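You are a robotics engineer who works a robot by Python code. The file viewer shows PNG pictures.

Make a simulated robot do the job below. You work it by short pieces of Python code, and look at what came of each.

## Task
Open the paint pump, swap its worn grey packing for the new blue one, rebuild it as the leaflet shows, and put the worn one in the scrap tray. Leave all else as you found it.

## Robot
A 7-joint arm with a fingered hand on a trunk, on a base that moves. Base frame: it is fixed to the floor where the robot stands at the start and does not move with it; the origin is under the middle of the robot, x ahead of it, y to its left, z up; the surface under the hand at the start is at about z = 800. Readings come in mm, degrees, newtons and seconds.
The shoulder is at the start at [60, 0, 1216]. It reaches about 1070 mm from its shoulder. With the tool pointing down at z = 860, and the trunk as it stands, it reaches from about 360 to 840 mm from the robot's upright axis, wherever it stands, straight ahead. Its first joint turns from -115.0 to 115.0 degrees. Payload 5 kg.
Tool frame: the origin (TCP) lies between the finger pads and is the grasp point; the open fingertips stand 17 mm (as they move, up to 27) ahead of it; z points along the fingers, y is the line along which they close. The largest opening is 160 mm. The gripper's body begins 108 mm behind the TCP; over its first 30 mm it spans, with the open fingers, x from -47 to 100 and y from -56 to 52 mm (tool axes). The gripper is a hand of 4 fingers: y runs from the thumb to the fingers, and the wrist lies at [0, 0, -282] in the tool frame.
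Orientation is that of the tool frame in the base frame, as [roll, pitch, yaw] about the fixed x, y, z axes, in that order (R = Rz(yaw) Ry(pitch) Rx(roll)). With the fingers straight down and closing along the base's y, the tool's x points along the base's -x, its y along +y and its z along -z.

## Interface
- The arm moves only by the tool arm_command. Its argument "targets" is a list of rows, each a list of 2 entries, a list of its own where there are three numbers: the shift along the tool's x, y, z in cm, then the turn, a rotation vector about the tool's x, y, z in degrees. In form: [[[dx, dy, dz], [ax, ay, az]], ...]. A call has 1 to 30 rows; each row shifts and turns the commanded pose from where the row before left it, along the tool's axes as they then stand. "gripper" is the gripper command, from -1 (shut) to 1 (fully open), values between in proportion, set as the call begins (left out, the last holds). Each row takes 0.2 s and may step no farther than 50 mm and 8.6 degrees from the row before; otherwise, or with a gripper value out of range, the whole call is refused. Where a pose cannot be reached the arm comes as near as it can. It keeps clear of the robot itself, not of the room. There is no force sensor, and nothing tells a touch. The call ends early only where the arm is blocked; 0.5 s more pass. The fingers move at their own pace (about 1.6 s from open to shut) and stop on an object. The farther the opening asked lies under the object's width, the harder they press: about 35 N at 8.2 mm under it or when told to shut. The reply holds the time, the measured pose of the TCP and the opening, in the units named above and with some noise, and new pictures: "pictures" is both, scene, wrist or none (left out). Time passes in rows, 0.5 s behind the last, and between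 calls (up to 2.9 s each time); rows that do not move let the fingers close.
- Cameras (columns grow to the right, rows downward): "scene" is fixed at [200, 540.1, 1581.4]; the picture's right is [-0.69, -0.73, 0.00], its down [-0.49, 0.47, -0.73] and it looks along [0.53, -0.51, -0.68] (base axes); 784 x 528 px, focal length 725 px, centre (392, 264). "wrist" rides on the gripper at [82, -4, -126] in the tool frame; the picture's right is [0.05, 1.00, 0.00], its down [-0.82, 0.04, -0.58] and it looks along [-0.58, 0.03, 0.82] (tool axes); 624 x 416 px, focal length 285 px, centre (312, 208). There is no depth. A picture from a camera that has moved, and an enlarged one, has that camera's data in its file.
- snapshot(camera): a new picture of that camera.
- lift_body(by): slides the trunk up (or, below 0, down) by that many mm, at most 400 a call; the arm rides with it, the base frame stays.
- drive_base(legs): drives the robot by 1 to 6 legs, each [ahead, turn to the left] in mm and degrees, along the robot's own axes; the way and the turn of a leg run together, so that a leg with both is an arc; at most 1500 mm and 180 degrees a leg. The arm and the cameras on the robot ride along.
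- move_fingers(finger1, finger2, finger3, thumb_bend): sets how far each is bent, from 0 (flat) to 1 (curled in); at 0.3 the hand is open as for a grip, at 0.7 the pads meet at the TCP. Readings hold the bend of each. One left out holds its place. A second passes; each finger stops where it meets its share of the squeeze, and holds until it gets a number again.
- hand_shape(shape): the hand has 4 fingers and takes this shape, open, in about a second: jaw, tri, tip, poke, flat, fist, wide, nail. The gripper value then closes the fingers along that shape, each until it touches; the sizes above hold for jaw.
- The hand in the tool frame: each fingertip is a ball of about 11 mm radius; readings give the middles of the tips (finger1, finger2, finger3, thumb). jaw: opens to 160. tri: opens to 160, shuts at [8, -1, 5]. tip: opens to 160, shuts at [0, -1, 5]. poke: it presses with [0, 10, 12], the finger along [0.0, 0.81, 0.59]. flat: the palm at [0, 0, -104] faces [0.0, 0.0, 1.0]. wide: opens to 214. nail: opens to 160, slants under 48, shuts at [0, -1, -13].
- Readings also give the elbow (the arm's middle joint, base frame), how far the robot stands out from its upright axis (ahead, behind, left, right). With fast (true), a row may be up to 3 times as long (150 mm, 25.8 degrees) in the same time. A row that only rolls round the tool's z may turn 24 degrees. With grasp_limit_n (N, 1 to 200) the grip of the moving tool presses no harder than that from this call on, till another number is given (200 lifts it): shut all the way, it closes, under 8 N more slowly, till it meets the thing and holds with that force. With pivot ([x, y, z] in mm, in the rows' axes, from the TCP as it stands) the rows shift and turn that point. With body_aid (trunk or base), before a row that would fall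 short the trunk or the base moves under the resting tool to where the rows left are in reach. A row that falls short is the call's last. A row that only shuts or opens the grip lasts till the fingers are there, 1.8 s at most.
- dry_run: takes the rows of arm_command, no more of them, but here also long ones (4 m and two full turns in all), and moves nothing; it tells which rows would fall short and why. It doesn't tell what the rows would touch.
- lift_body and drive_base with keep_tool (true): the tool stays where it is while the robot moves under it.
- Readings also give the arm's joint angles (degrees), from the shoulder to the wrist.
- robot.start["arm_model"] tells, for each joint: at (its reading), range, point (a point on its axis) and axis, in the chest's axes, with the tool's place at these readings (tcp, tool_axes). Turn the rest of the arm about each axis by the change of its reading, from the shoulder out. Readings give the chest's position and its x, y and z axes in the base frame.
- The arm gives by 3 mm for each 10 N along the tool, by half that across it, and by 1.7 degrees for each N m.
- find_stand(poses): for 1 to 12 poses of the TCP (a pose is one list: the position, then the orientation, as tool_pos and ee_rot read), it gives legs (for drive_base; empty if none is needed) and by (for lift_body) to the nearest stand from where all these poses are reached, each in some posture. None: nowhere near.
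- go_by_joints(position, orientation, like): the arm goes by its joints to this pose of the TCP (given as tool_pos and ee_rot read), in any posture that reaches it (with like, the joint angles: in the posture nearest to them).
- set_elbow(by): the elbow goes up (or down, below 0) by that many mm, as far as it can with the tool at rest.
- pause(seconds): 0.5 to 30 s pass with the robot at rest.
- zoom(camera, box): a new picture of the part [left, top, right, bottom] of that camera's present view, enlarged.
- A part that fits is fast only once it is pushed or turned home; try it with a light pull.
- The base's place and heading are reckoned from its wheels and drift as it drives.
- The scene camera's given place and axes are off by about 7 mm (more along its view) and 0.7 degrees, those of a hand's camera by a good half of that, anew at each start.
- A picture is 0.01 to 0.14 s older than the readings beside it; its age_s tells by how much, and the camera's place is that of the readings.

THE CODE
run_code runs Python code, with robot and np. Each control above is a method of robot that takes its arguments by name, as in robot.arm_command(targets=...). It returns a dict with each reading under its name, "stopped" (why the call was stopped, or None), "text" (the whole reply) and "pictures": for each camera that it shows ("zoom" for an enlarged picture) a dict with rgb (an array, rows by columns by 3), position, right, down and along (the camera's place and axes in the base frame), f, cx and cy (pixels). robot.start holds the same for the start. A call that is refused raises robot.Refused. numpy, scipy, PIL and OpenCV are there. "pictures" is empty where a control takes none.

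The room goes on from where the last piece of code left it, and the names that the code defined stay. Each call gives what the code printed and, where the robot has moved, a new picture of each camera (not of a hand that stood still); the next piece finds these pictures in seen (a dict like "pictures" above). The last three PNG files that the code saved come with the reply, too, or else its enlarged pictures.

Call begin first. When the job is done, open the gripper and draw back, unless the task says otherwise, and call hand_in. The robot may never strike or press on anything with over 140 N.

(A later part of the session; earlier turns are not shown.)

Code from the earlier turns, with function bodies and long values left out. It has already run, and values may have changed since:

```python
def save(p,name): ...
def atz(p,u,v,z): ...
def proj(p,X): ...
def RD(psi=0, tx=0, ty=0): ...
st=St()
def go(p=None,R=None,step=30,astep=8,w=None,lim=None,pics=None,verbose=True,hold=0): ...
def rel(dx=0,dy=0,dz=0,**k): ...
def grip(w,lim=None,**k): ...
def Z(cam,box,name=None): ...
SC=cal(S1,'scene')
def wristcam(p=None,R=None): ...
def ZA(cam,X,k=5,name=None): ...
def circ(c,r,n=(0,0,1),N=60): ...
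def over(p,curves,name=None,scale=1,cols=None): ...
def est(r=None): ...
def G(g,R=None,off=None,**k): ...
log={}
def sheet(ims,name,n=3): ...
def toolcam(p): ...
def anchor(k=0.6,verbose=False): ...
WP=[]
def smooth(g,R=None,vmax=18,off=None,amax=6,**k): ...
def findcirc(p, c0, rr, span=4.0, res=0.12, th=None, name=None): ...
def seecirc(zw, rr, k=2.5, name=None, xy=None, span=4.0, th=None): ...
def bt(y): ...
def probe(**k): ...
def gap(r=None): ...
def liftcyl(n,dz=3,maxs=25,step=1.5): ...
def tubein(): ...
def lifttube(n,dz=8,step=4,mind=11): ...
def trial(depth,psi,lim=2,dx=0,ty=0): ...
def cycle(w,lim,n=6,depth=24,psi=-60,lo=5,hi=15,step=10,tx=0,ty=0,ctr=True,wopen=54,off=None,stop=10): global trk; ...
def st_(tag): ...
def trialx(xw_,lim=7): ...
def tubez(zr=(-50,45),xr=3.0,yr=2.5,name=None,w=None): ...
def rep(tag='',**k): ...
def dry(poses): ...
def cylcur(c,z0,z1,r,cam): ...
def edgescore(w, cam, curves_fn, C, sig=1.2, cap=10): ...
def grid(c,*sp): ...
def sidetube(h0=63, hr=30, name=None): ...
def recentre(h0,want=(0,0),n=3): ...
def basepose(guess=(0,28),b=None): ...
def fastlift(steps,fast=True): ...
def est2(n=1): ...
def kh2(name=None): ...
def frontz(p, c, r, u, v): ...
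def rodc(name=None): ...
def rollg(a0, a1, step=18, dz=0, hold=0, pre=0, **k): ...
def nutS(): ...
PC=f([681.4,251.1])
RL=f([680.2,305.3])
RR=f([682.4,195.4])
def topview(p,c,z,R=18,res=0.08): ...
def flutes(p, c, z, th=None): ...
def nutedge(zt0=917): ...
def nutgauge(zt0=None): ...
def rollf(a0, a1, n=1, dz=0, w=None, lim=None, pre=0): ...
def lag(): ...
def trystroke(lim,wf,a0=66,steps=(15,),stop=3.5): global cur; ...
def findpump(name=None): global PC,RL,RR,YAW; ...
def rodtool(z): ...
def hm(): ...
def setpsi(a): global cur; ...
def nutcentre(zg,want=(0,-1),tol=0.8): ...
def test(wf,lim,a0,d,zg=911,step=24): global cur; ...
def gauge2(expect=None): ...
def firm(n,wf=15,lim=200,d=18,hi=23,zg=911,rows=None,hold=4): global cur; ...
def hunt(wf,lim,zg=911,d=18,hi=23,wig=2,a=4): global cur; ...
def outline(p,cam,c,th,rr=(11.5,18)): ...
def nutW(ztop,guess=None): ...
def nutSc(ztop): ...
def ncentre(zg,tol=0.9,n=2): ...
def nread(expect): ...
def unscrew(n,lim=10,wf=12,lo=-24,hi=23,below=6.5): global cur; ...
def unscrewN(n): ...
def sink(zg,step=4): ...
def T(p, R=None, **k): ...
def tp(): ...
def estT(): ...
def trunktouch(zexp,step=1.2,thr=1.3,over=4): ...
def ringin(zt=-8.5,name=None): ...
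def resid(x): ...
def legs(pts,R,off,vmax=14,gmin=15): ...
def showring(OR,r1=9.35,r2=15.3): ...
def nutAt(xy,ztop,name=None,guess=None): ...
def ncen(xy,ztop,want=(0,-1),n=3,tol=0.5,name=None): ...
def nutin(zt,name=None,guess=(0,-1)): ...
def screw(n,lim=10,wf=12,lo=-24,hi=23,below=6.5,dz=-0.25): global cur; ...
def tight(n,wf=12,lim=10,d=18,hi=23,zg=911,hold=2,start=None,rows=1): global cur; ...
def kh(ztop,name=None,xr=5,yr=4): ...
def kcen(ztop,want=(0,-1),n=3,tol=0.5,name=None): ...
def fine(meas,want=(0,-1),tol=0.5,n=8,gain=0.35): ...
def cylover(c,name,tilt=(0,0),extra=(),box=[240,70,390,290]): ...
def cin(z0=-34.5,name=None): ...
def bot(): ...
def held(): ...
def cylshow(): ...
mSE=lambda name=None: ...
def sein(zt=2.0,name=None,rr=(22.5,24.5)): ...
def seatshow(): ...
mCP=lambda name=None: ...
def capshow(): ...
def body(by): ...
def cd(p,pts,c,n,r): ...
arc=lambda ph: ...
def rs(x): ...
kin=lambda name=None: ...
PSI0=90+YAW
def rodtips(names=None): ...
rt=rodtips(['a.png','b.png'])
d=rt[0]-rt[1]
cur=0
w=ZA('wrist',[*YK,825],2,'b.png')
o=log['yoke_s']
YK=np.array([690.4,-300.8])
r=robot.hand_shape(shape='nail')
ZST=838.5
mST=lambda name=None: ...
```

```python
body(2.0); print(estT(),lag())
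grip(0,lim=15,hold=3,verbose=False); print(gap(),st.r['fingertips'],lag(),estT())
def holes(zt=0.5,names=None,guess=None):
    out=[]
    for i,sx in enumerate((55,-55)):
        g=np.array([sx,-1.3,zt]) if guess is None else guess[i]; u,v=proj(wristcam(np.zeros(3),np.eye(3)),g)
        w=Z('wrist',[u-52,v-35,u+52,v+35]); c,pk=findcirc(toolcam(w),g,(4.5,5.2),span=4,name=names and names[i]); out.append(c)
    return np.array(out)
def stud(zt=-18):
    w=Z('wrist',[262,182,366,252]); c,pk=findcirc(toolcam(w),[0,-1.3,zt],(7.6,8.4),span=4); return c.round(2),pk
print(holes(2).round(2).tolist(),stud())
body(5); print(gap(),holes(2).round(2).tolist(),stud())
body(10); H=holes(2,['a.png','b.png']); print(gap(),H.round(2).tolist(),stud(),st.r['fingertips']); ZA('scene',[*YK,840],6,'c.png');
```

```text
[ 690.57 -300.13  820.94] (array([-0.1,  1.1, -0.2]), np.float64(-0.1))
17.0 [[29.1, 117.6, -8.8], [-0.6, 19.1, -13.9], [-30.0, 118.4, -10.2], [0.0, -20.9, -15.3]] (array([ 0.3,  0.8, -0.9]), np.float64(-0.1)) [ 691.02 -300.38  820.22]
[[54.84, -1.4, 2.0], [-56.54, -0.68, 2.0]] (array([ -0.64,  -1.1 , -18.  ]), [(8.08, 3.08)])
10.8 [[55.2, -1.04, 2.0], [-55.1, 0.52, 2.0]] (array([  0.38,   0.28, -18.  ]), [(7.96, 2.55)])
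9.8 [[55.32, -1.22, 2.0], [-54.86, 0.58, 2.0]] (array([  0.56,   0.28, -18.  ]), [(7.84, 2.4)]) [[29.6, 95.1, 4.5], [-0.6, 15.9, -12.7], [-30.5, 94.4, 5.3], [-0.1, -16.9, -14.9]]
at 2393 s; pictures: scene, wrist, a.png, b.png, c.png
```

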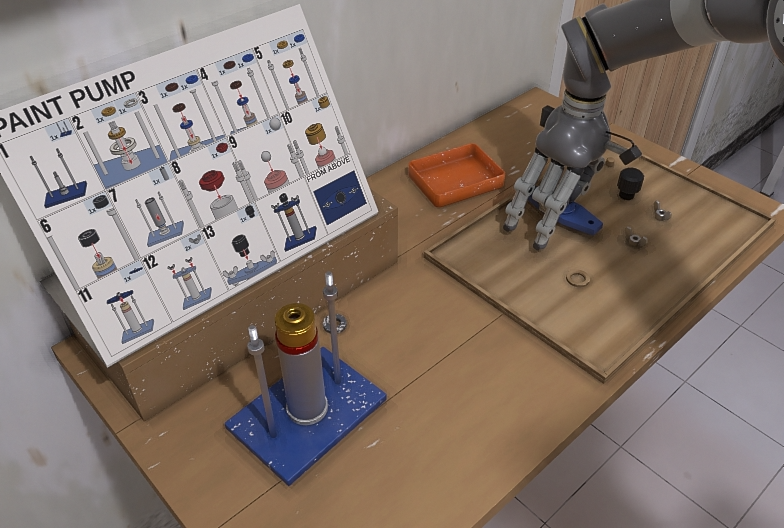

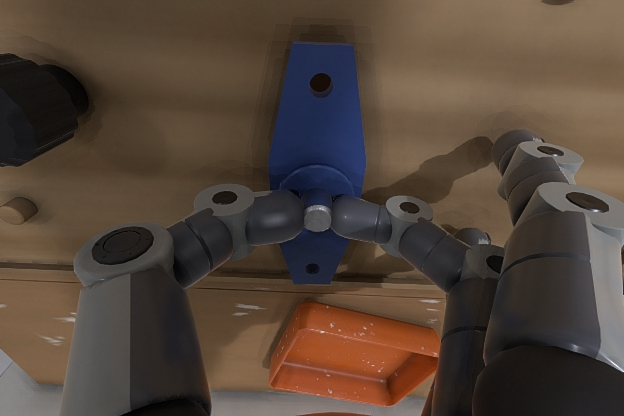

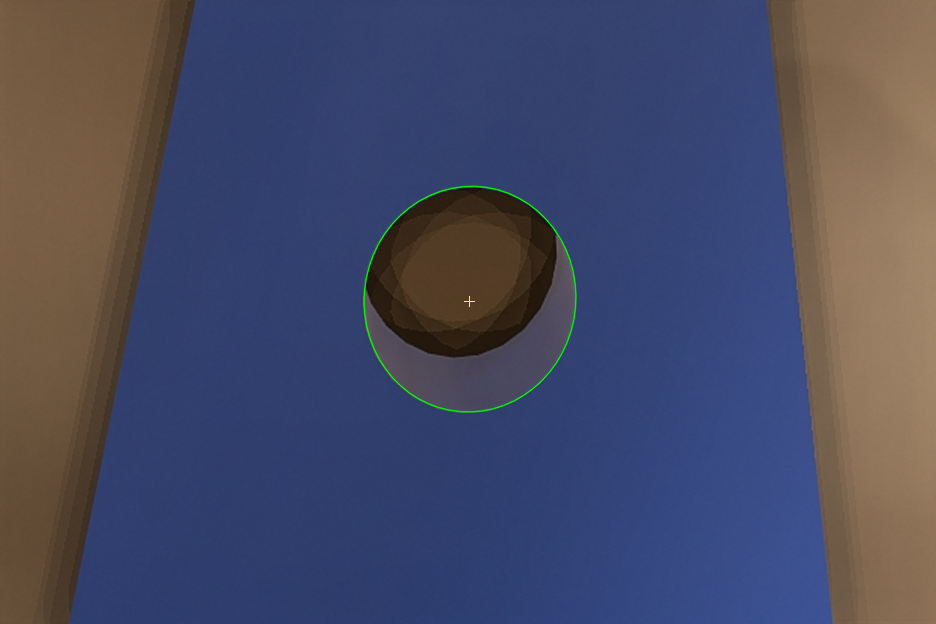

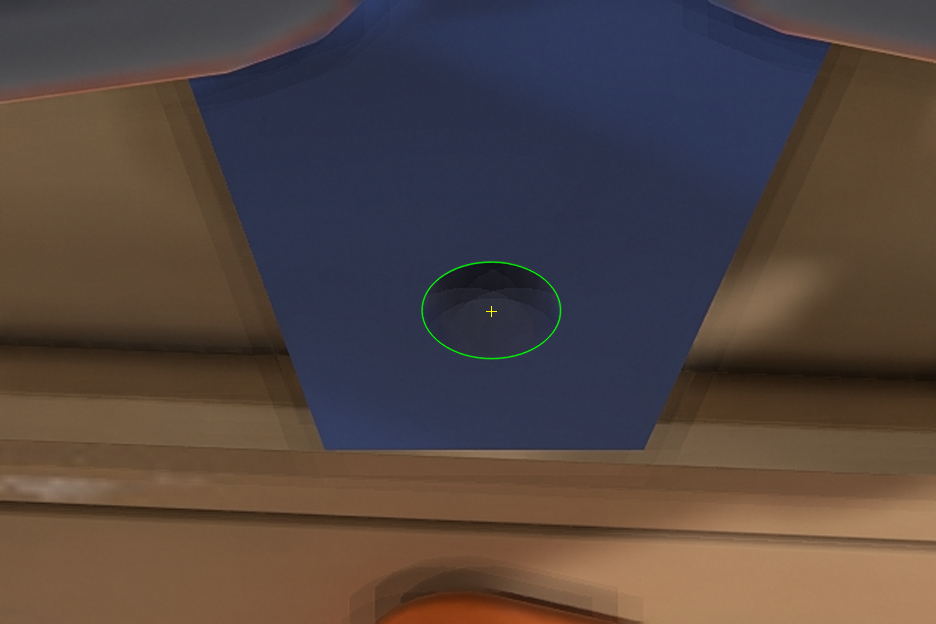

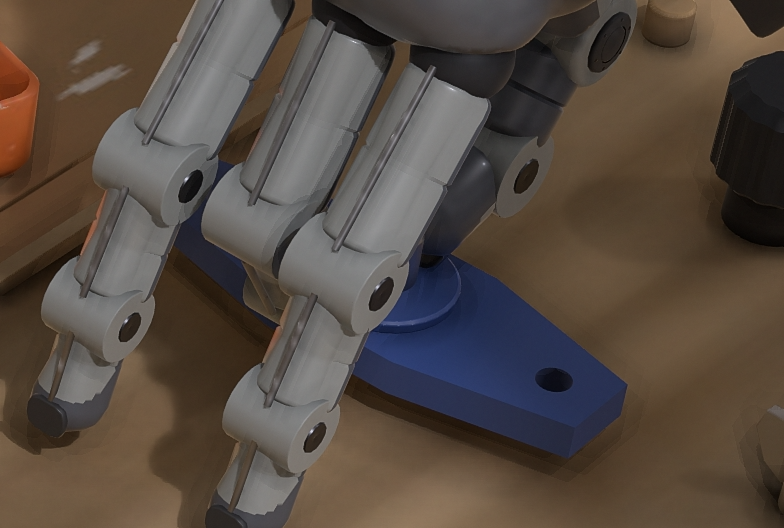

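```python
OY=np.array([0.2,-0.3,2.0])
body(22); cur=-40; smooth([660,-180,858],RD(cur),off=OY,vmax=14,amax=4,verbose=False); H1=holes(2); print(gap(),H1.round(2).tolist(),stud())
if np.abs(H1-H).max()<1.5 and gap()>7:
    cur=PSI0-180; smooth([640,20,865],RD(cur),off=OY,vmax=14,amax=4,verbose=False); H1=holes(2); print(gap(),H1.round(2).tolist(),stud())
    if np.abs(H1-H).max()<2 and gap()>7:
        smooth([640,20,960],RD(cur),off=OY,vmax=14,verbose=False); body(90); anchor(0.8); q,Q=est(); H1=holes(2); print(gap(),H1.round(2).tolist(),q+Q@OY,st.r['trunk travel left (down, up)'])
        if np.abs(H1-H).max()<2 and (q+Q@OY)[2]>1045:
            smooth([*PC,1048],RD(cur),off=OY,vmax=14,verbose=False); anchor(0.6); q,Q=est(); H1=holes(2); print(gap(),H1.round(2).tolist(),stud(),q+Q@OY)
ZA('scene',[*PC,1020],4,'a.png');
```

```text
9.8 [[55.32, -1.28, 2.0], [-54.92, 0.58, 2.0]] (array([  0.62,   0.28, -18.  ]), [(7.96, 2.35)])
9.3 [[55.44, -0.86, 2.0], [-54.32, 1.12, 2.0]] (array([  0.98,   0.1 , -18.  ]), [(7.96, 2.42)])
9.3 [[55.44, -0.92, 2.0], [-54.32, 1.18, 2.0]] [ 639.73   19.55 1048.95] [-864.0, 126.0]
9.3 [[55.44, -0.98, 2.0], [-54.2, 1.24, 2.0]] (array([  1.04,   0.46, -18.  ]), [(7.72, 2.46)]) [ 673.47  247.55 1048.81]
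at 2413 s; pictures: scene, wrist, a.png
```

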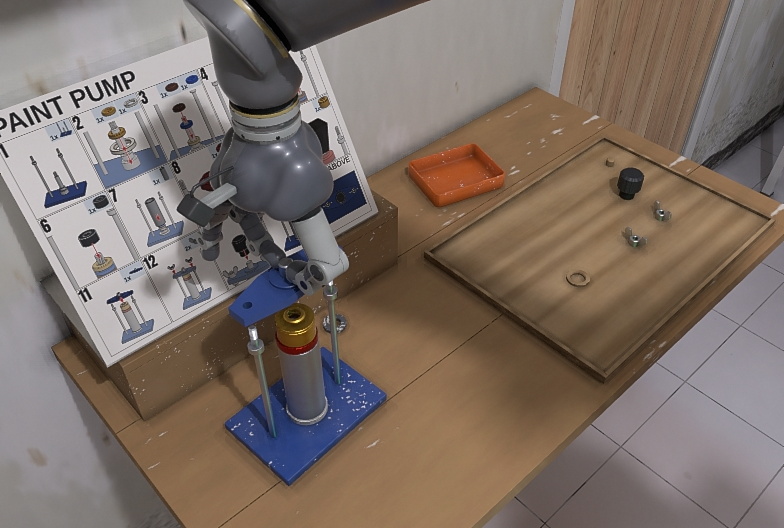

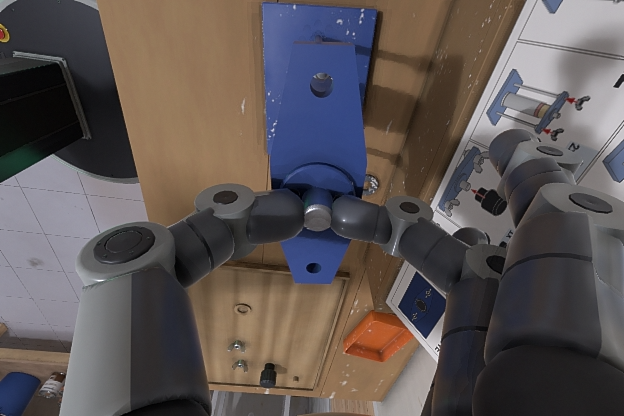

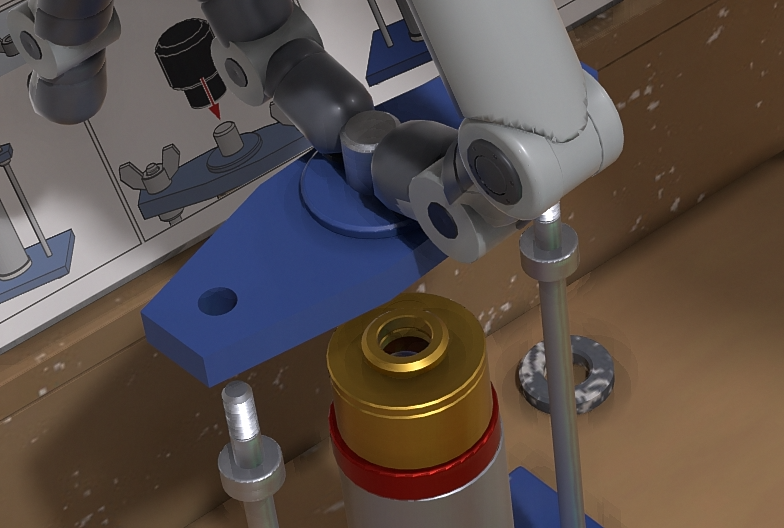

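```python
RLw=np.array([670.71,301.41]); RRw=np.array([678.76,191.3]); H=H1.copy(); H[:,2]=2.3; OY=H.mean(0)
def yawerr():
    q,Q=est(); a=Q@(H[0]-H[1]); d=RLw-RRw; return np.degrees(np.arctan2(d[1],d[0])-np.arctan2(a[1],a[0]))
e=yawerr(); print(e); cur+=e
G([*((RLw+RRw)/2),1046],RD(cur),off=OY,hold=1,verbose=False); print(yawerr())
q,Q=est(); body(-((q+Q@OY)[2]-1030))
def yokeshow():
    q,Q=est(); Hn=holes(2.3); print('holes',(q+Hn@Q.T).round(1).tolist(),Hn.round(2).tolist(),'yawerr %.2f'%yawerr(),gap(),lag())
    g=Hn[0]; u,v=proj(wristcam(np.zeros(3),np.eye(3)),g); w=Z('wrist',[u-52,v-35,u+52,v+35]); wt=toolcam(w); zt=(Q.T@(np.array([*RLw,1014.5])-q))[2]
    over(wt,[circ(g,4.85),circ([g[0],g[1],zt],2.9),circ(g+[0,0,12],4.85)],'b.png',1.3)
    s=ZA('scene',[*PC,1015],4); over(s,[circ(q+Q@h,4.85) for h in Hn]+[circ([*X,1014.5],2.9) for X in (RLw,RRw)],'a.png',1.4)
yokeshow()
```

```text
-1.6661264514428402
0.25057245810934314
holes [[671.7, 302.4, 1030.4], [679.4, 192.6, 1029.9]] [[55.38, -0.92, 2.3], [-54.62, 1.24, 2.3]] yawerr 0.15 9.3 (array([1.8, 1.2, 0.2]), np.float64(-0.1))
at 2414 s; pictures: scene, wrist, b.png, a.png
```

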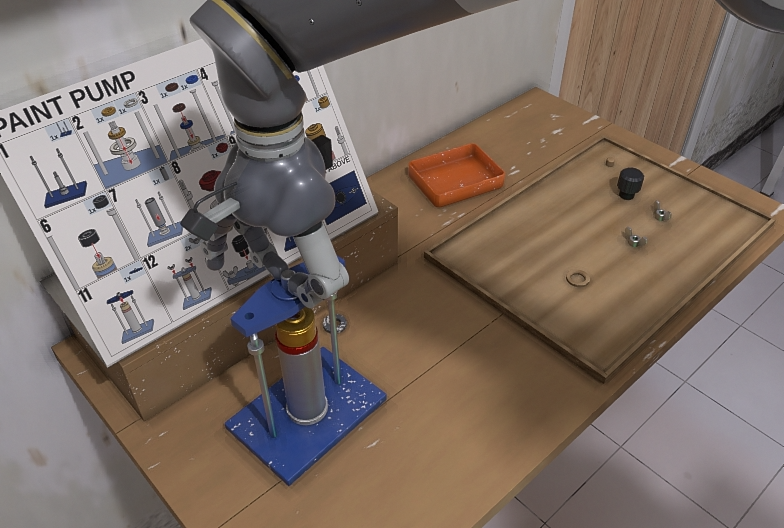

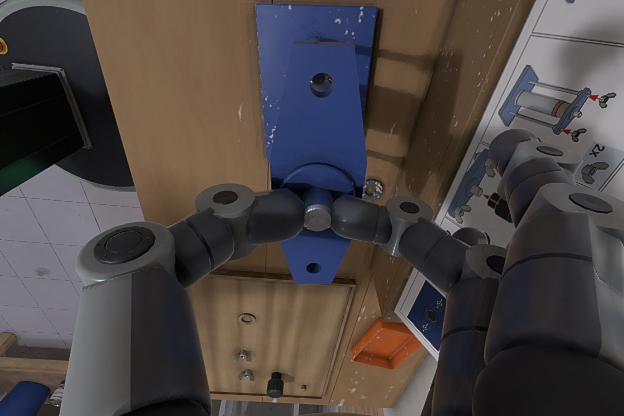

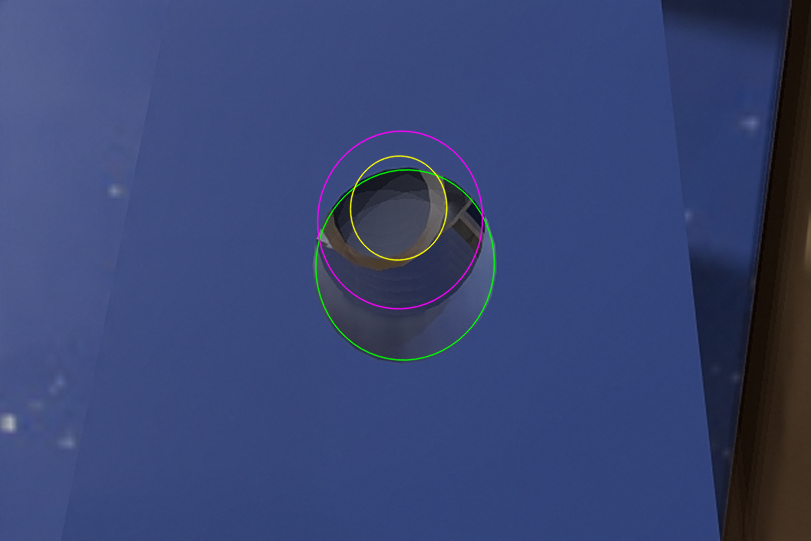

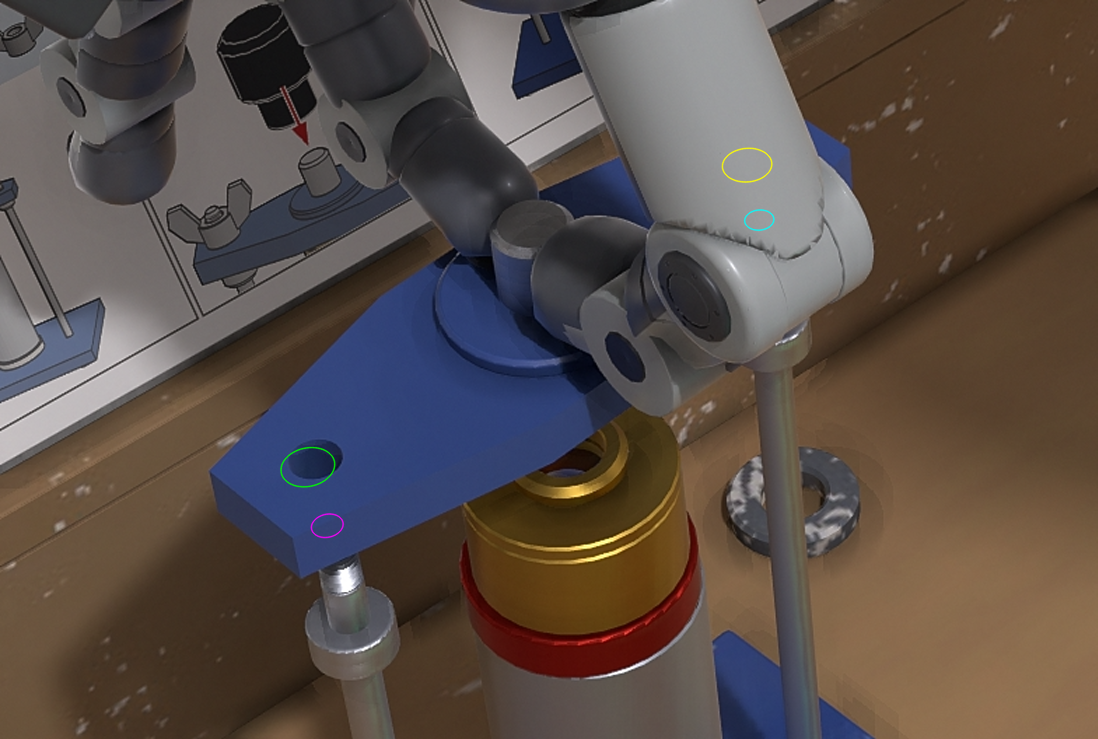

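```python
go(st.p+st.R@np.array([0,-0.85,0]),verbose=False)
H0=holes(2.3); S0=stud()[0]; ims=[]
for zt in (1026,1023,1019,1013,1006,1001):
    q,Q=est(); body(-((q+Q@OY)[2]-zt)); q,Q=est(); Hn=holes(2.3); S=stud()[0]; l=lag()[0]; print((q+Q@OY).round(1),(Hn-H0)[:,:2].round(1).tolist(),(S-S0).round(1),gap(),l)
    ims.append(Z('wrist',[200,30,440,310])['rgb'][::2,::2])
    if np.abs(S-S0).max()>1.5 or l[2]>3.5 or np.abs((Hn-H0)[:,0]).max()>2: print('odd'); break
sheet(ims,'b.png',3); ZA('scene',[*PC,1000],4,'a.png');
```

```text
[ 674.4  247.  1026.4] [[0.0, 0.0], [-0.1, 0.1]] [0. 0. 0.] 9.3 [1.1 0.9 0.2]
[ 674.1  246.4 1023.3] [[0.0, 0.0], [0.0, 0.1]] [0. 0. 0.] 9.3 [ 1.2 -0.1  1.3]
[ 675.4  247.2 1017.6] [[0.1, -0.1], [-0.1, 0.1]] [0.1 0.1 0. ] 9.3 [1.3 1.6 0.4]
[ 674.9  247.2 1013.9] [[0.0, -0.1], [0.1, 0.1]] [0. 0. 0.] 9.3 [2.  1.5 0.5]
[ 674.2  247.1 1006. ] [[0.3, 0.1], [0.3, -0.1]] [0.1 0.1 0. ] 9.3 [0.1 0.6 0.5]
[ 675.1  247.8 1000.9] [[-1.4, -0.7], [0.2, -0.1]] [0.1 0.1 0. ] 9.3 [1.4 1.1 1.1]
at 2419 s; pictures: scene, wrist, b.png, a.png
```

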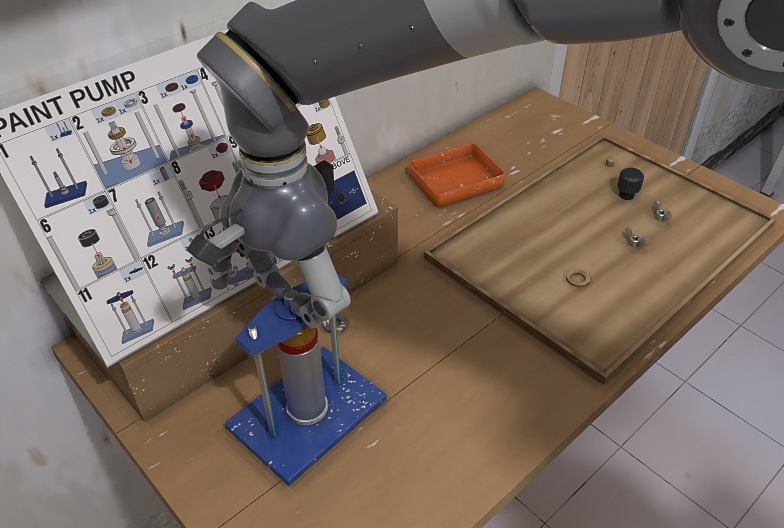

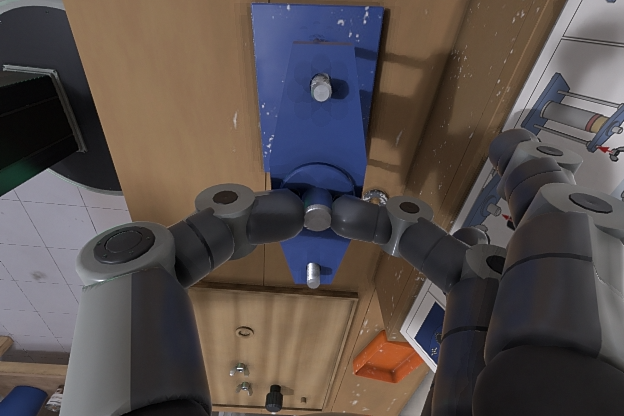

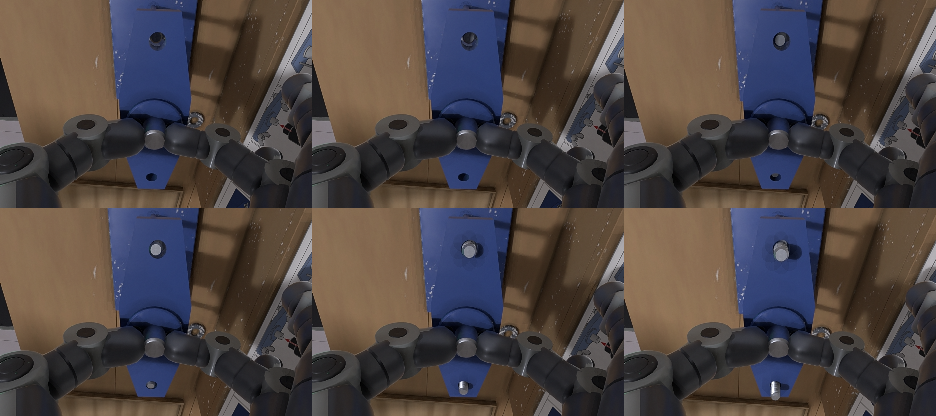

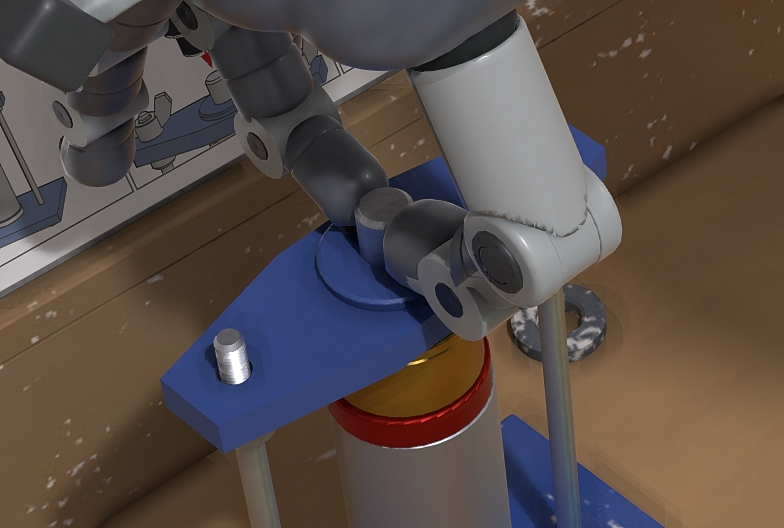

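```python
body(-2.5); q,Q=est(); print(q+Q@OY,lag(),stud())
grip(34,hold=2,verbose=False); body(60); findpump()
G([620,150,1070],verbose=False)
s=ZA('scene',[*PC,1000],6,'a.png'); o=log['yoke_s']
def ymeas(p,pc,rl,rr):
    a,pa=findcirc(p,[*pc,1019.3],(7.6,8.4),span=4); l,_=findcirc(p,[*rl,1014.5],(2.6,3.4),span=4); r_,_=findcirc(p,[*rr,1014.5],(2.6,3.4),span=4); b,pb=findcirc(p,[*pc,1002.8],(19.4,20.2),span=4)
    m=(l+r_)/2; print('stud-mid',(a-m)[:2].round(2),'boss-mid',(b-m)[:2].round(2),l.round(1),r_.round(1))
ymeas(s,PC,RL,RR); ymeas(o,[681.4,251.1],[680.2,305.3],[682.4,195.4])
```

```text
[674.39 247.14 999.04] (array([1.7, 0.9, 2.1]), np.float64(-0.1)) (array([  1.04,   0.34, -18.  ]), [(7.72, 2.34)])
pump: n 5 res 0.46 turn 3.48 PC [674.36 246.82]
stud-mid [-1.33  0.54] boss-mid [-1.21  0.48] [ 671.1  300.4 1014.5] [ 679.   190.9 1014.5]
stud-mid [-0.47  1.47] boss-mid [-0.41  1.47] [ 681.   304.8 1014.5] [ 682.8  195.1 1014.5]
at 2424 s; pictures: scene, wrist, a.png
```

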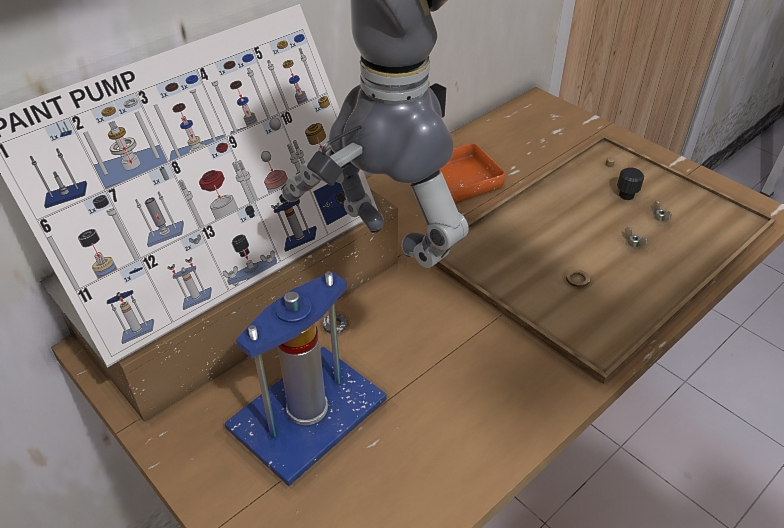

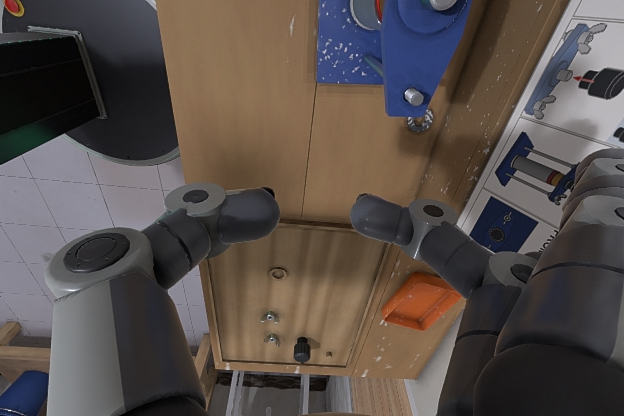

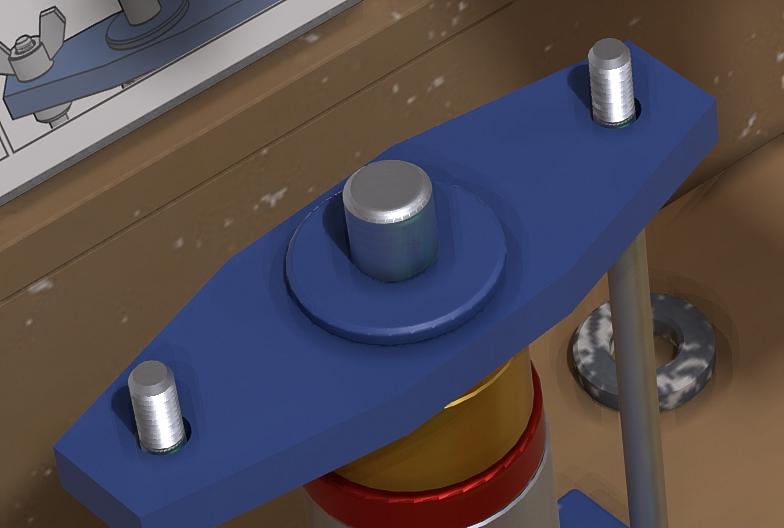

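```python
WR=np.array([578.2,-418.1]); WL=np.array([576.4,-329.3])
cur=-15; T([590,-100,1020],RD(-40),verbose=False); T([*WR,960],RD(cur),verbose=False,hold=1); body(-(estT()[2]-850)); anchor(0.6); print(estT(),st.r['trunk travel left (down, up)'],st.r['joint angles'])
w=ZA('wrist',[*WR,820],4,'b.png'); s=ZA('scene',[*WR,820],6,'a.png'); save(log['nutR_free'],'c.png') if 'rgb' in log['nutR_free'] else print(log['nutR_free'])
for z in (819,821,823): print(z,findcirc(w,[*WR,z],(3.3,9),span=5))
```

```text
[ 576.75 -418.71  850.65] [-767.0, 223.0] [37.4, 54.2, -2.5, 75.5, -13.0, 59.0, -131.2]
819 (array([ 577.88, -421.78,  819.  ]), [(4.38, 3.41), (8.1, 1.98), (8.58, 2.84)])
821 (array([ 576.8 , -421.54,  821.  ]), [(4.38, 3.41), (7.98, 1.86), (8.58, 2.86)])
823 (array([ 575.78, -421.3 ,  823.  ]), [(4.26, 3.41), (7.86, 1.96), (8.46, 2.86)])
at 2431 s; pictures: scene, wrist, b.png, a.png, c.png
```

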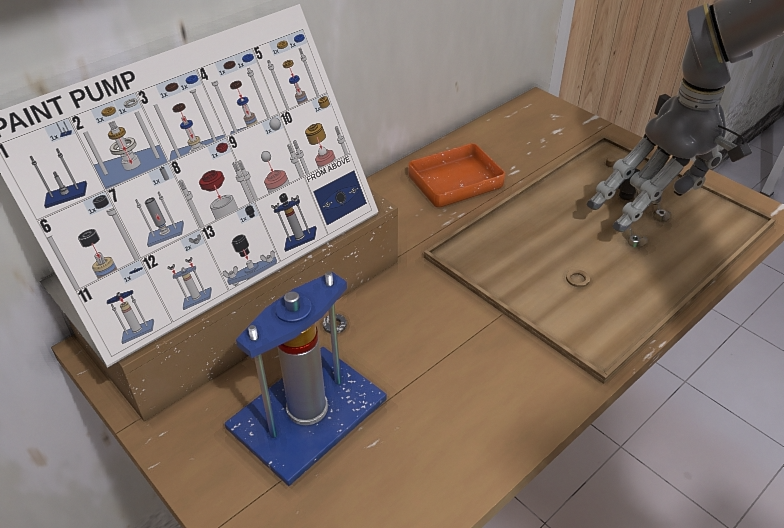

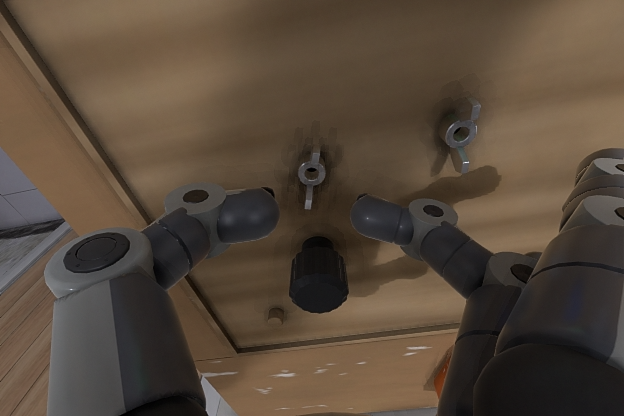

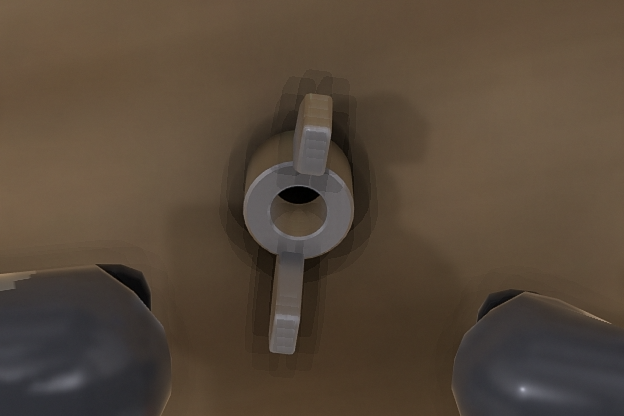

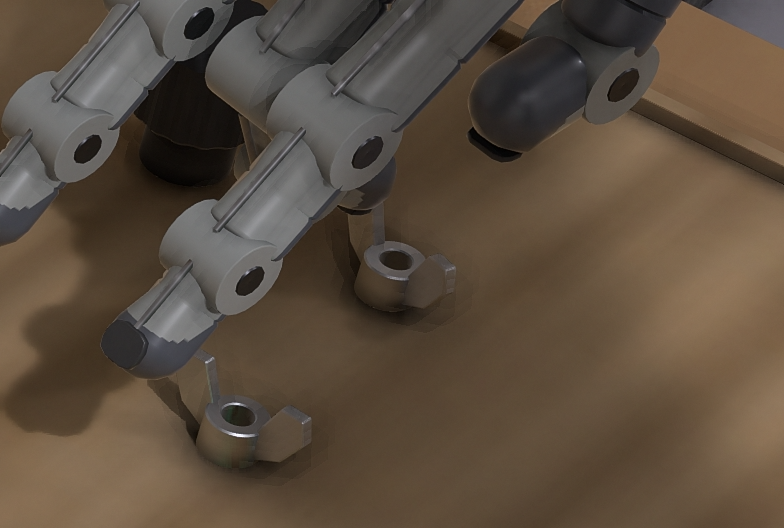

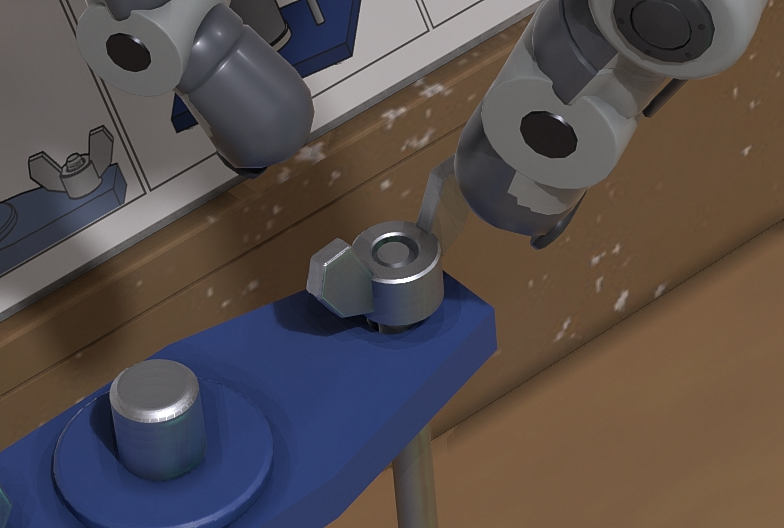

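```python
print(atz(SC,782,213,812),atz(SC,611,139,812))
WR=np.array([576.9,-421.5]); body(40); setpsi(-199); T([*WR,885],RD(cur),verbose=False,hold=1); body(-40); anchor(0.6)
ZW=820.8
mW=lambda name=None: seecirc(ZW,(4.1,4.7),4,xy=WP,name=name)[0]
WP=WR; fine(mW,gain=0.6,n=4,want=(0,-1.6)); q,Q=est(); print([(q+Q@np.array(t)).round(0) for t in st.r['fingertips']],st.r['joint angles'])
mW('b.png'); ZA('scene',[*WR,830],3,'a.png');
```

```text
[ 443.78 -573.8   812.  ] [ 765.82 -553.37  812.  ]
[ 0.2 -2.9 23.4] [-0.1 -2.1 22.8] 
[array([ 565., -548.,  858.]), array([ 568., -447.,  855.]), array([ 508., -529.,  858.]), array([ 588., -392.,  857.])] [13.2, 64.5, -45.5, 75.2, 28.9, 70.5, 23.2]
at 2436 s; pictures: scene, wrist, b.png, a.png
```

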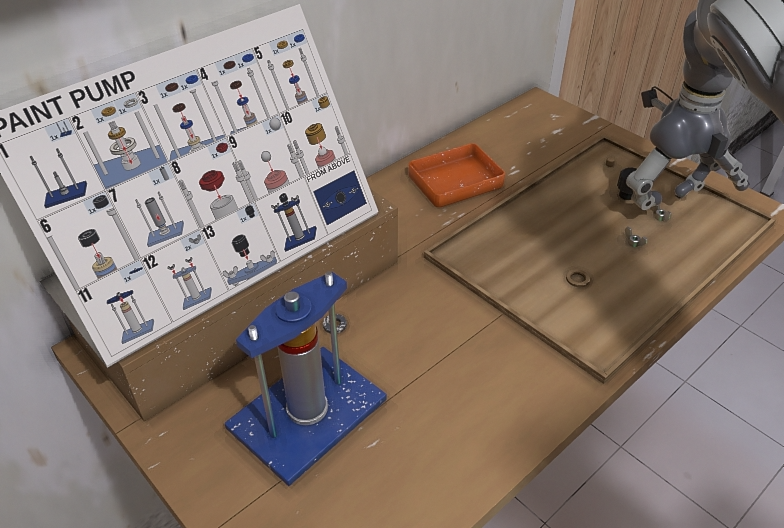

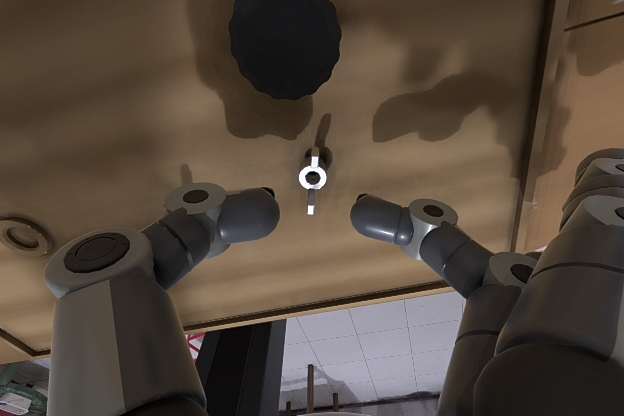

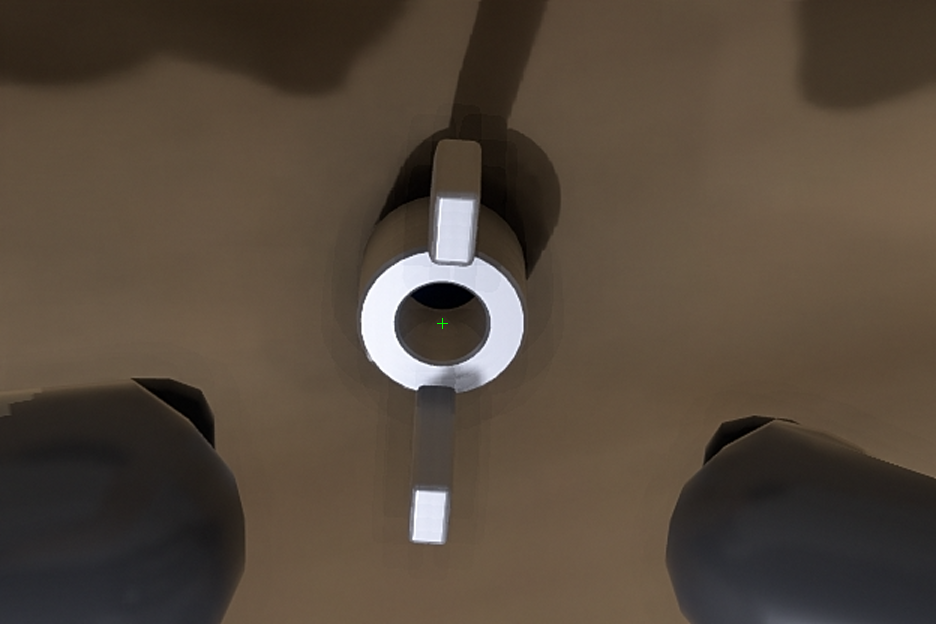

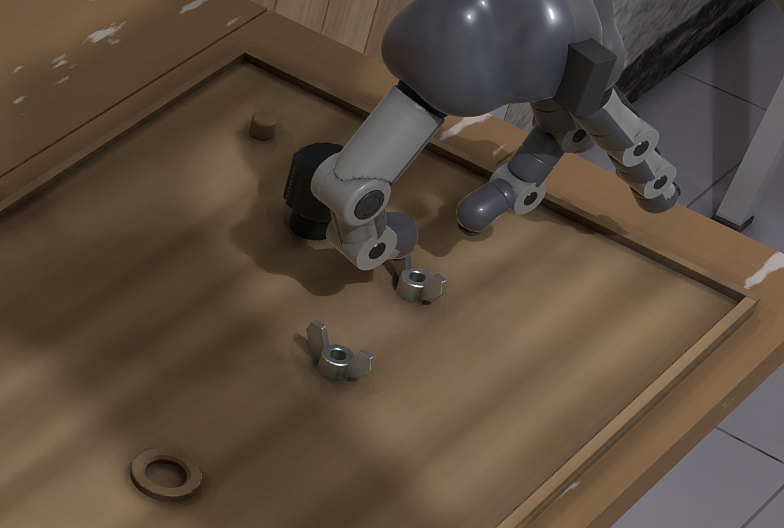

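```python
mW=lambda name=None: seecirc(ZW,(4.0,5.1),4,xy=WP,name=name)[0]
def win(zt,name=None,g=(0,-1.5)):
    w=Z('wrist',[262,177,366,247]); c,pk=findcirc(toolcam(w),[*g,zt],(4.0,5.1),span=4,name=name); return c.round(2),pk
def pickwing():
    anchor(0.5); fine(mW,gain=0.6,n=3,want=(0,-1.6))
    body(-(estT()[2]-811)); anchor(0.4); fine(mW,gain=0.45,want=(0,-1.6),tol=0.45); print(estT(),lag())
    for i in range(4):
        z=estT()[2]
        if z<806.6: break
        body(-min(2.5,max(1.5,z-805.8))); l=lag()[0]; print(estT(),l)
        if l[2]>1.6: break
    c=mW(); print(c)
    grip(0,lim=5,hold=4,verbose=False); print(gap(),st.r['fingertips'],lag(),win(c[2]))
    for d in (6,8):
        rel(dz=d,verbose=False); print(gap(),st.r['fingertips'],win(c[2],'b.png'))
    return c[2]
setpsi(-220); T([*WR,845],RD(cur),verbose=False); grip(29,verbose=False)
zw=pickwing(); ZA('scene',[*WR,830],6,'a.png');
```

```text
[-1.2 -3.3 23.2] [-0.3 -2.3 23. ] [ 0.6 -1.2 22.6] 
[ 0.6 -1.4 -9.5] [ 0.5 -1.3 -9.7] [-0.7 -1.6 -9.6] [ 0.4 -2.5 -9.8] [  0.4  -1.5 -10.2] 
[ 576.4  -419.21  810.65] (array([-0.9,  0.1, -0.7]), np.float64(-0.0))
[ 577.65 -419.07  808.06] [ 0.3 -0.5 -1. ]
[ 577.38 -418.74  806.85] [0.8 0.  0.8]
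[ 577.29 -418.79  806.5 ] [ 0.7 -0.1  1.9]
[ -0.29  -1.52 -14.31]
11.2 [[30.1, 119.2, -8.8], [-0.5, 14.6, -11.7], [-30.1, 118.0, -8.6], [0.3, -19.6, -15.3]] (array([-0. , -1. ,  2.9]), np.float64(0.1)) (array([ -1.06,  -2.08, -14.31]), [(4.6, 3.46)])
12.1 [[29.9, 110.8, -4.9], [-0.5, 14.6, -11.7], [-29.6, 110.0, -3.6], [0.3, -20.5, -13.7]] (array([ -0.76,  -1.96, -14.31]), [(4.48, 3.46)])
12.1 [[30.1, 108.0, -1.6], [-0.5, 14.6, -11.7], [-29.5, 102.4, 1.2], [0.3, -20.5, -13.7]] (array([ -0.7 ,  -1.96, -14.31]), [(4.48, 3.46)])
at 2447 s; pictures: scene, wrist, b.png, a.png
```

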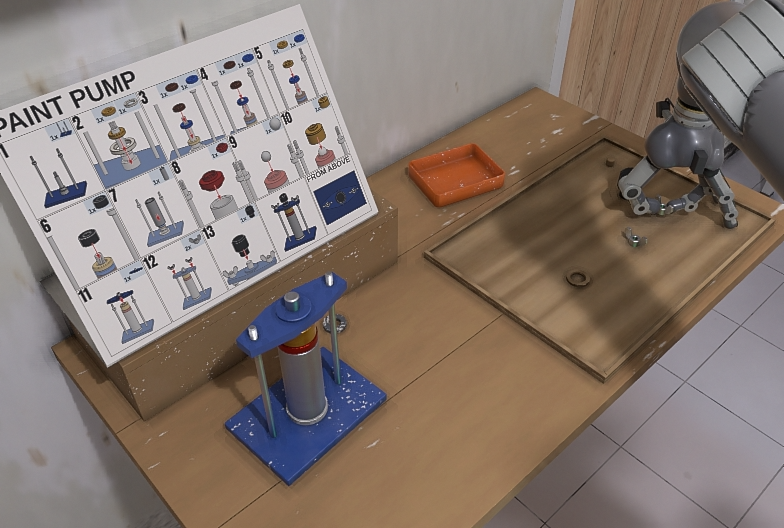

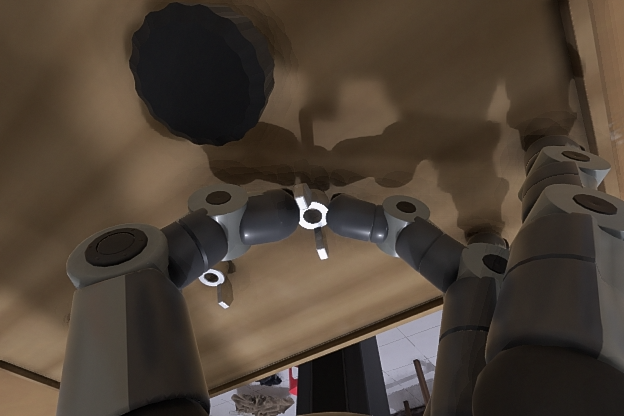

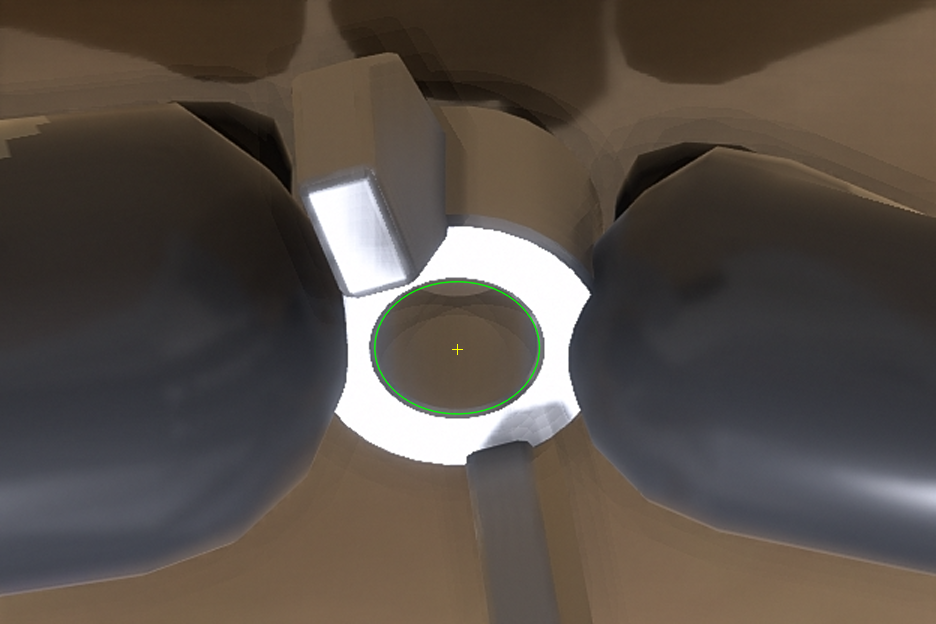

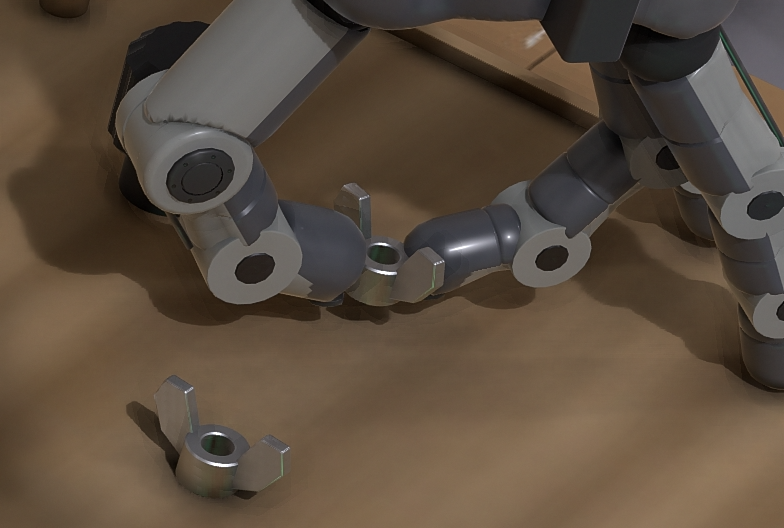

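```python
OW=np.array([-0.7,-1.96,-14.3])
def carrywing(ROD,psis,pts):
    global cur
    for p,a in zip(pts,psis):
        smooth(p,RD(a),off=OW,vmax=16,amax=6,verbose=False); cur=a; c=win(OW[2])[0]; print(np.round(p),gap(),c)
        if gap()<7 or np.abs(c-OW).max()>2: return False
    body(80); anchor(0.8); q,Q=est(); print(q+Q@OW,st.r['trunk travel left (down, up)'])
    if (q+Q@OW)[2]<1052 or gap()<7: return False
    smooth([*ROD,1056],RD(cur),off=OW,vmax=14,verbose=False); anchor(0.6); G([*ROD,1056],RD(cur),off=OW,verbose=False); c=win(OW[2])[0]; print(gap(),c)
    if gap()<7: return False
    q,Q=est(); body(-((q+Q@OW)[2]-1036)); return True
def wingshow(ROD):
    q,Q=est(); c=win(OW[2])[0]; rw=q+Q@c; print('hub top',rw,gap(),lag(),c)
    w=Z('wrist',[256,150,372,240]); wt=toolcam(w); zt=q[2]-1014.5
    over(wt,[circ(c,4.5),circ([c[0],c[1],zt],2.9),circ(c+[0,0,12.3],8.6),circ([c[0],c[1],q[2]-999],4.0)],'b.png',1.5)
    s=ZA('scene',[*ROD,1020],6); ro=RRs if ROD[1]<250 else RLs; over(s,[circ([*ro,rw[2]],8.6),circ([*ro,rw[2]-12.3],8.6),circ([*ro,1014.5],2.9)],'a.png',1.3); return rw
RRs=np.array([679.0,190.9]); RLs=np.array([671.1,300.4])
body(45)
print(carrywing(RRw,[-150,-80,-70],[[590,-220,885],[600,20,900],[600,30,978]])); wingshow(RRw);
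```

```text
[ 590 -220  885] 12.1 [ -0.7  -1.9 -14.3]
[600  20 900] 12.1 [ -0.34  -2.14 -14.3 ]
[600  30 978] 11.5 [ -0.16  -2.8  -14.3 ]
[ 602.27   29.82 1058.65] [-853.0, 137.0]
13.0 [ -0.4  -1.9 -14.3]
True
hub top [ 679.8   191.52 1035.71] 13.0 (array([ 1.8, -0.3, -0.1]), np.float64(-0.0)) [ -0.4   -1.96 -14.3 ]
at 2467 s; pictures: scene, wrist, b.png, a.png
```

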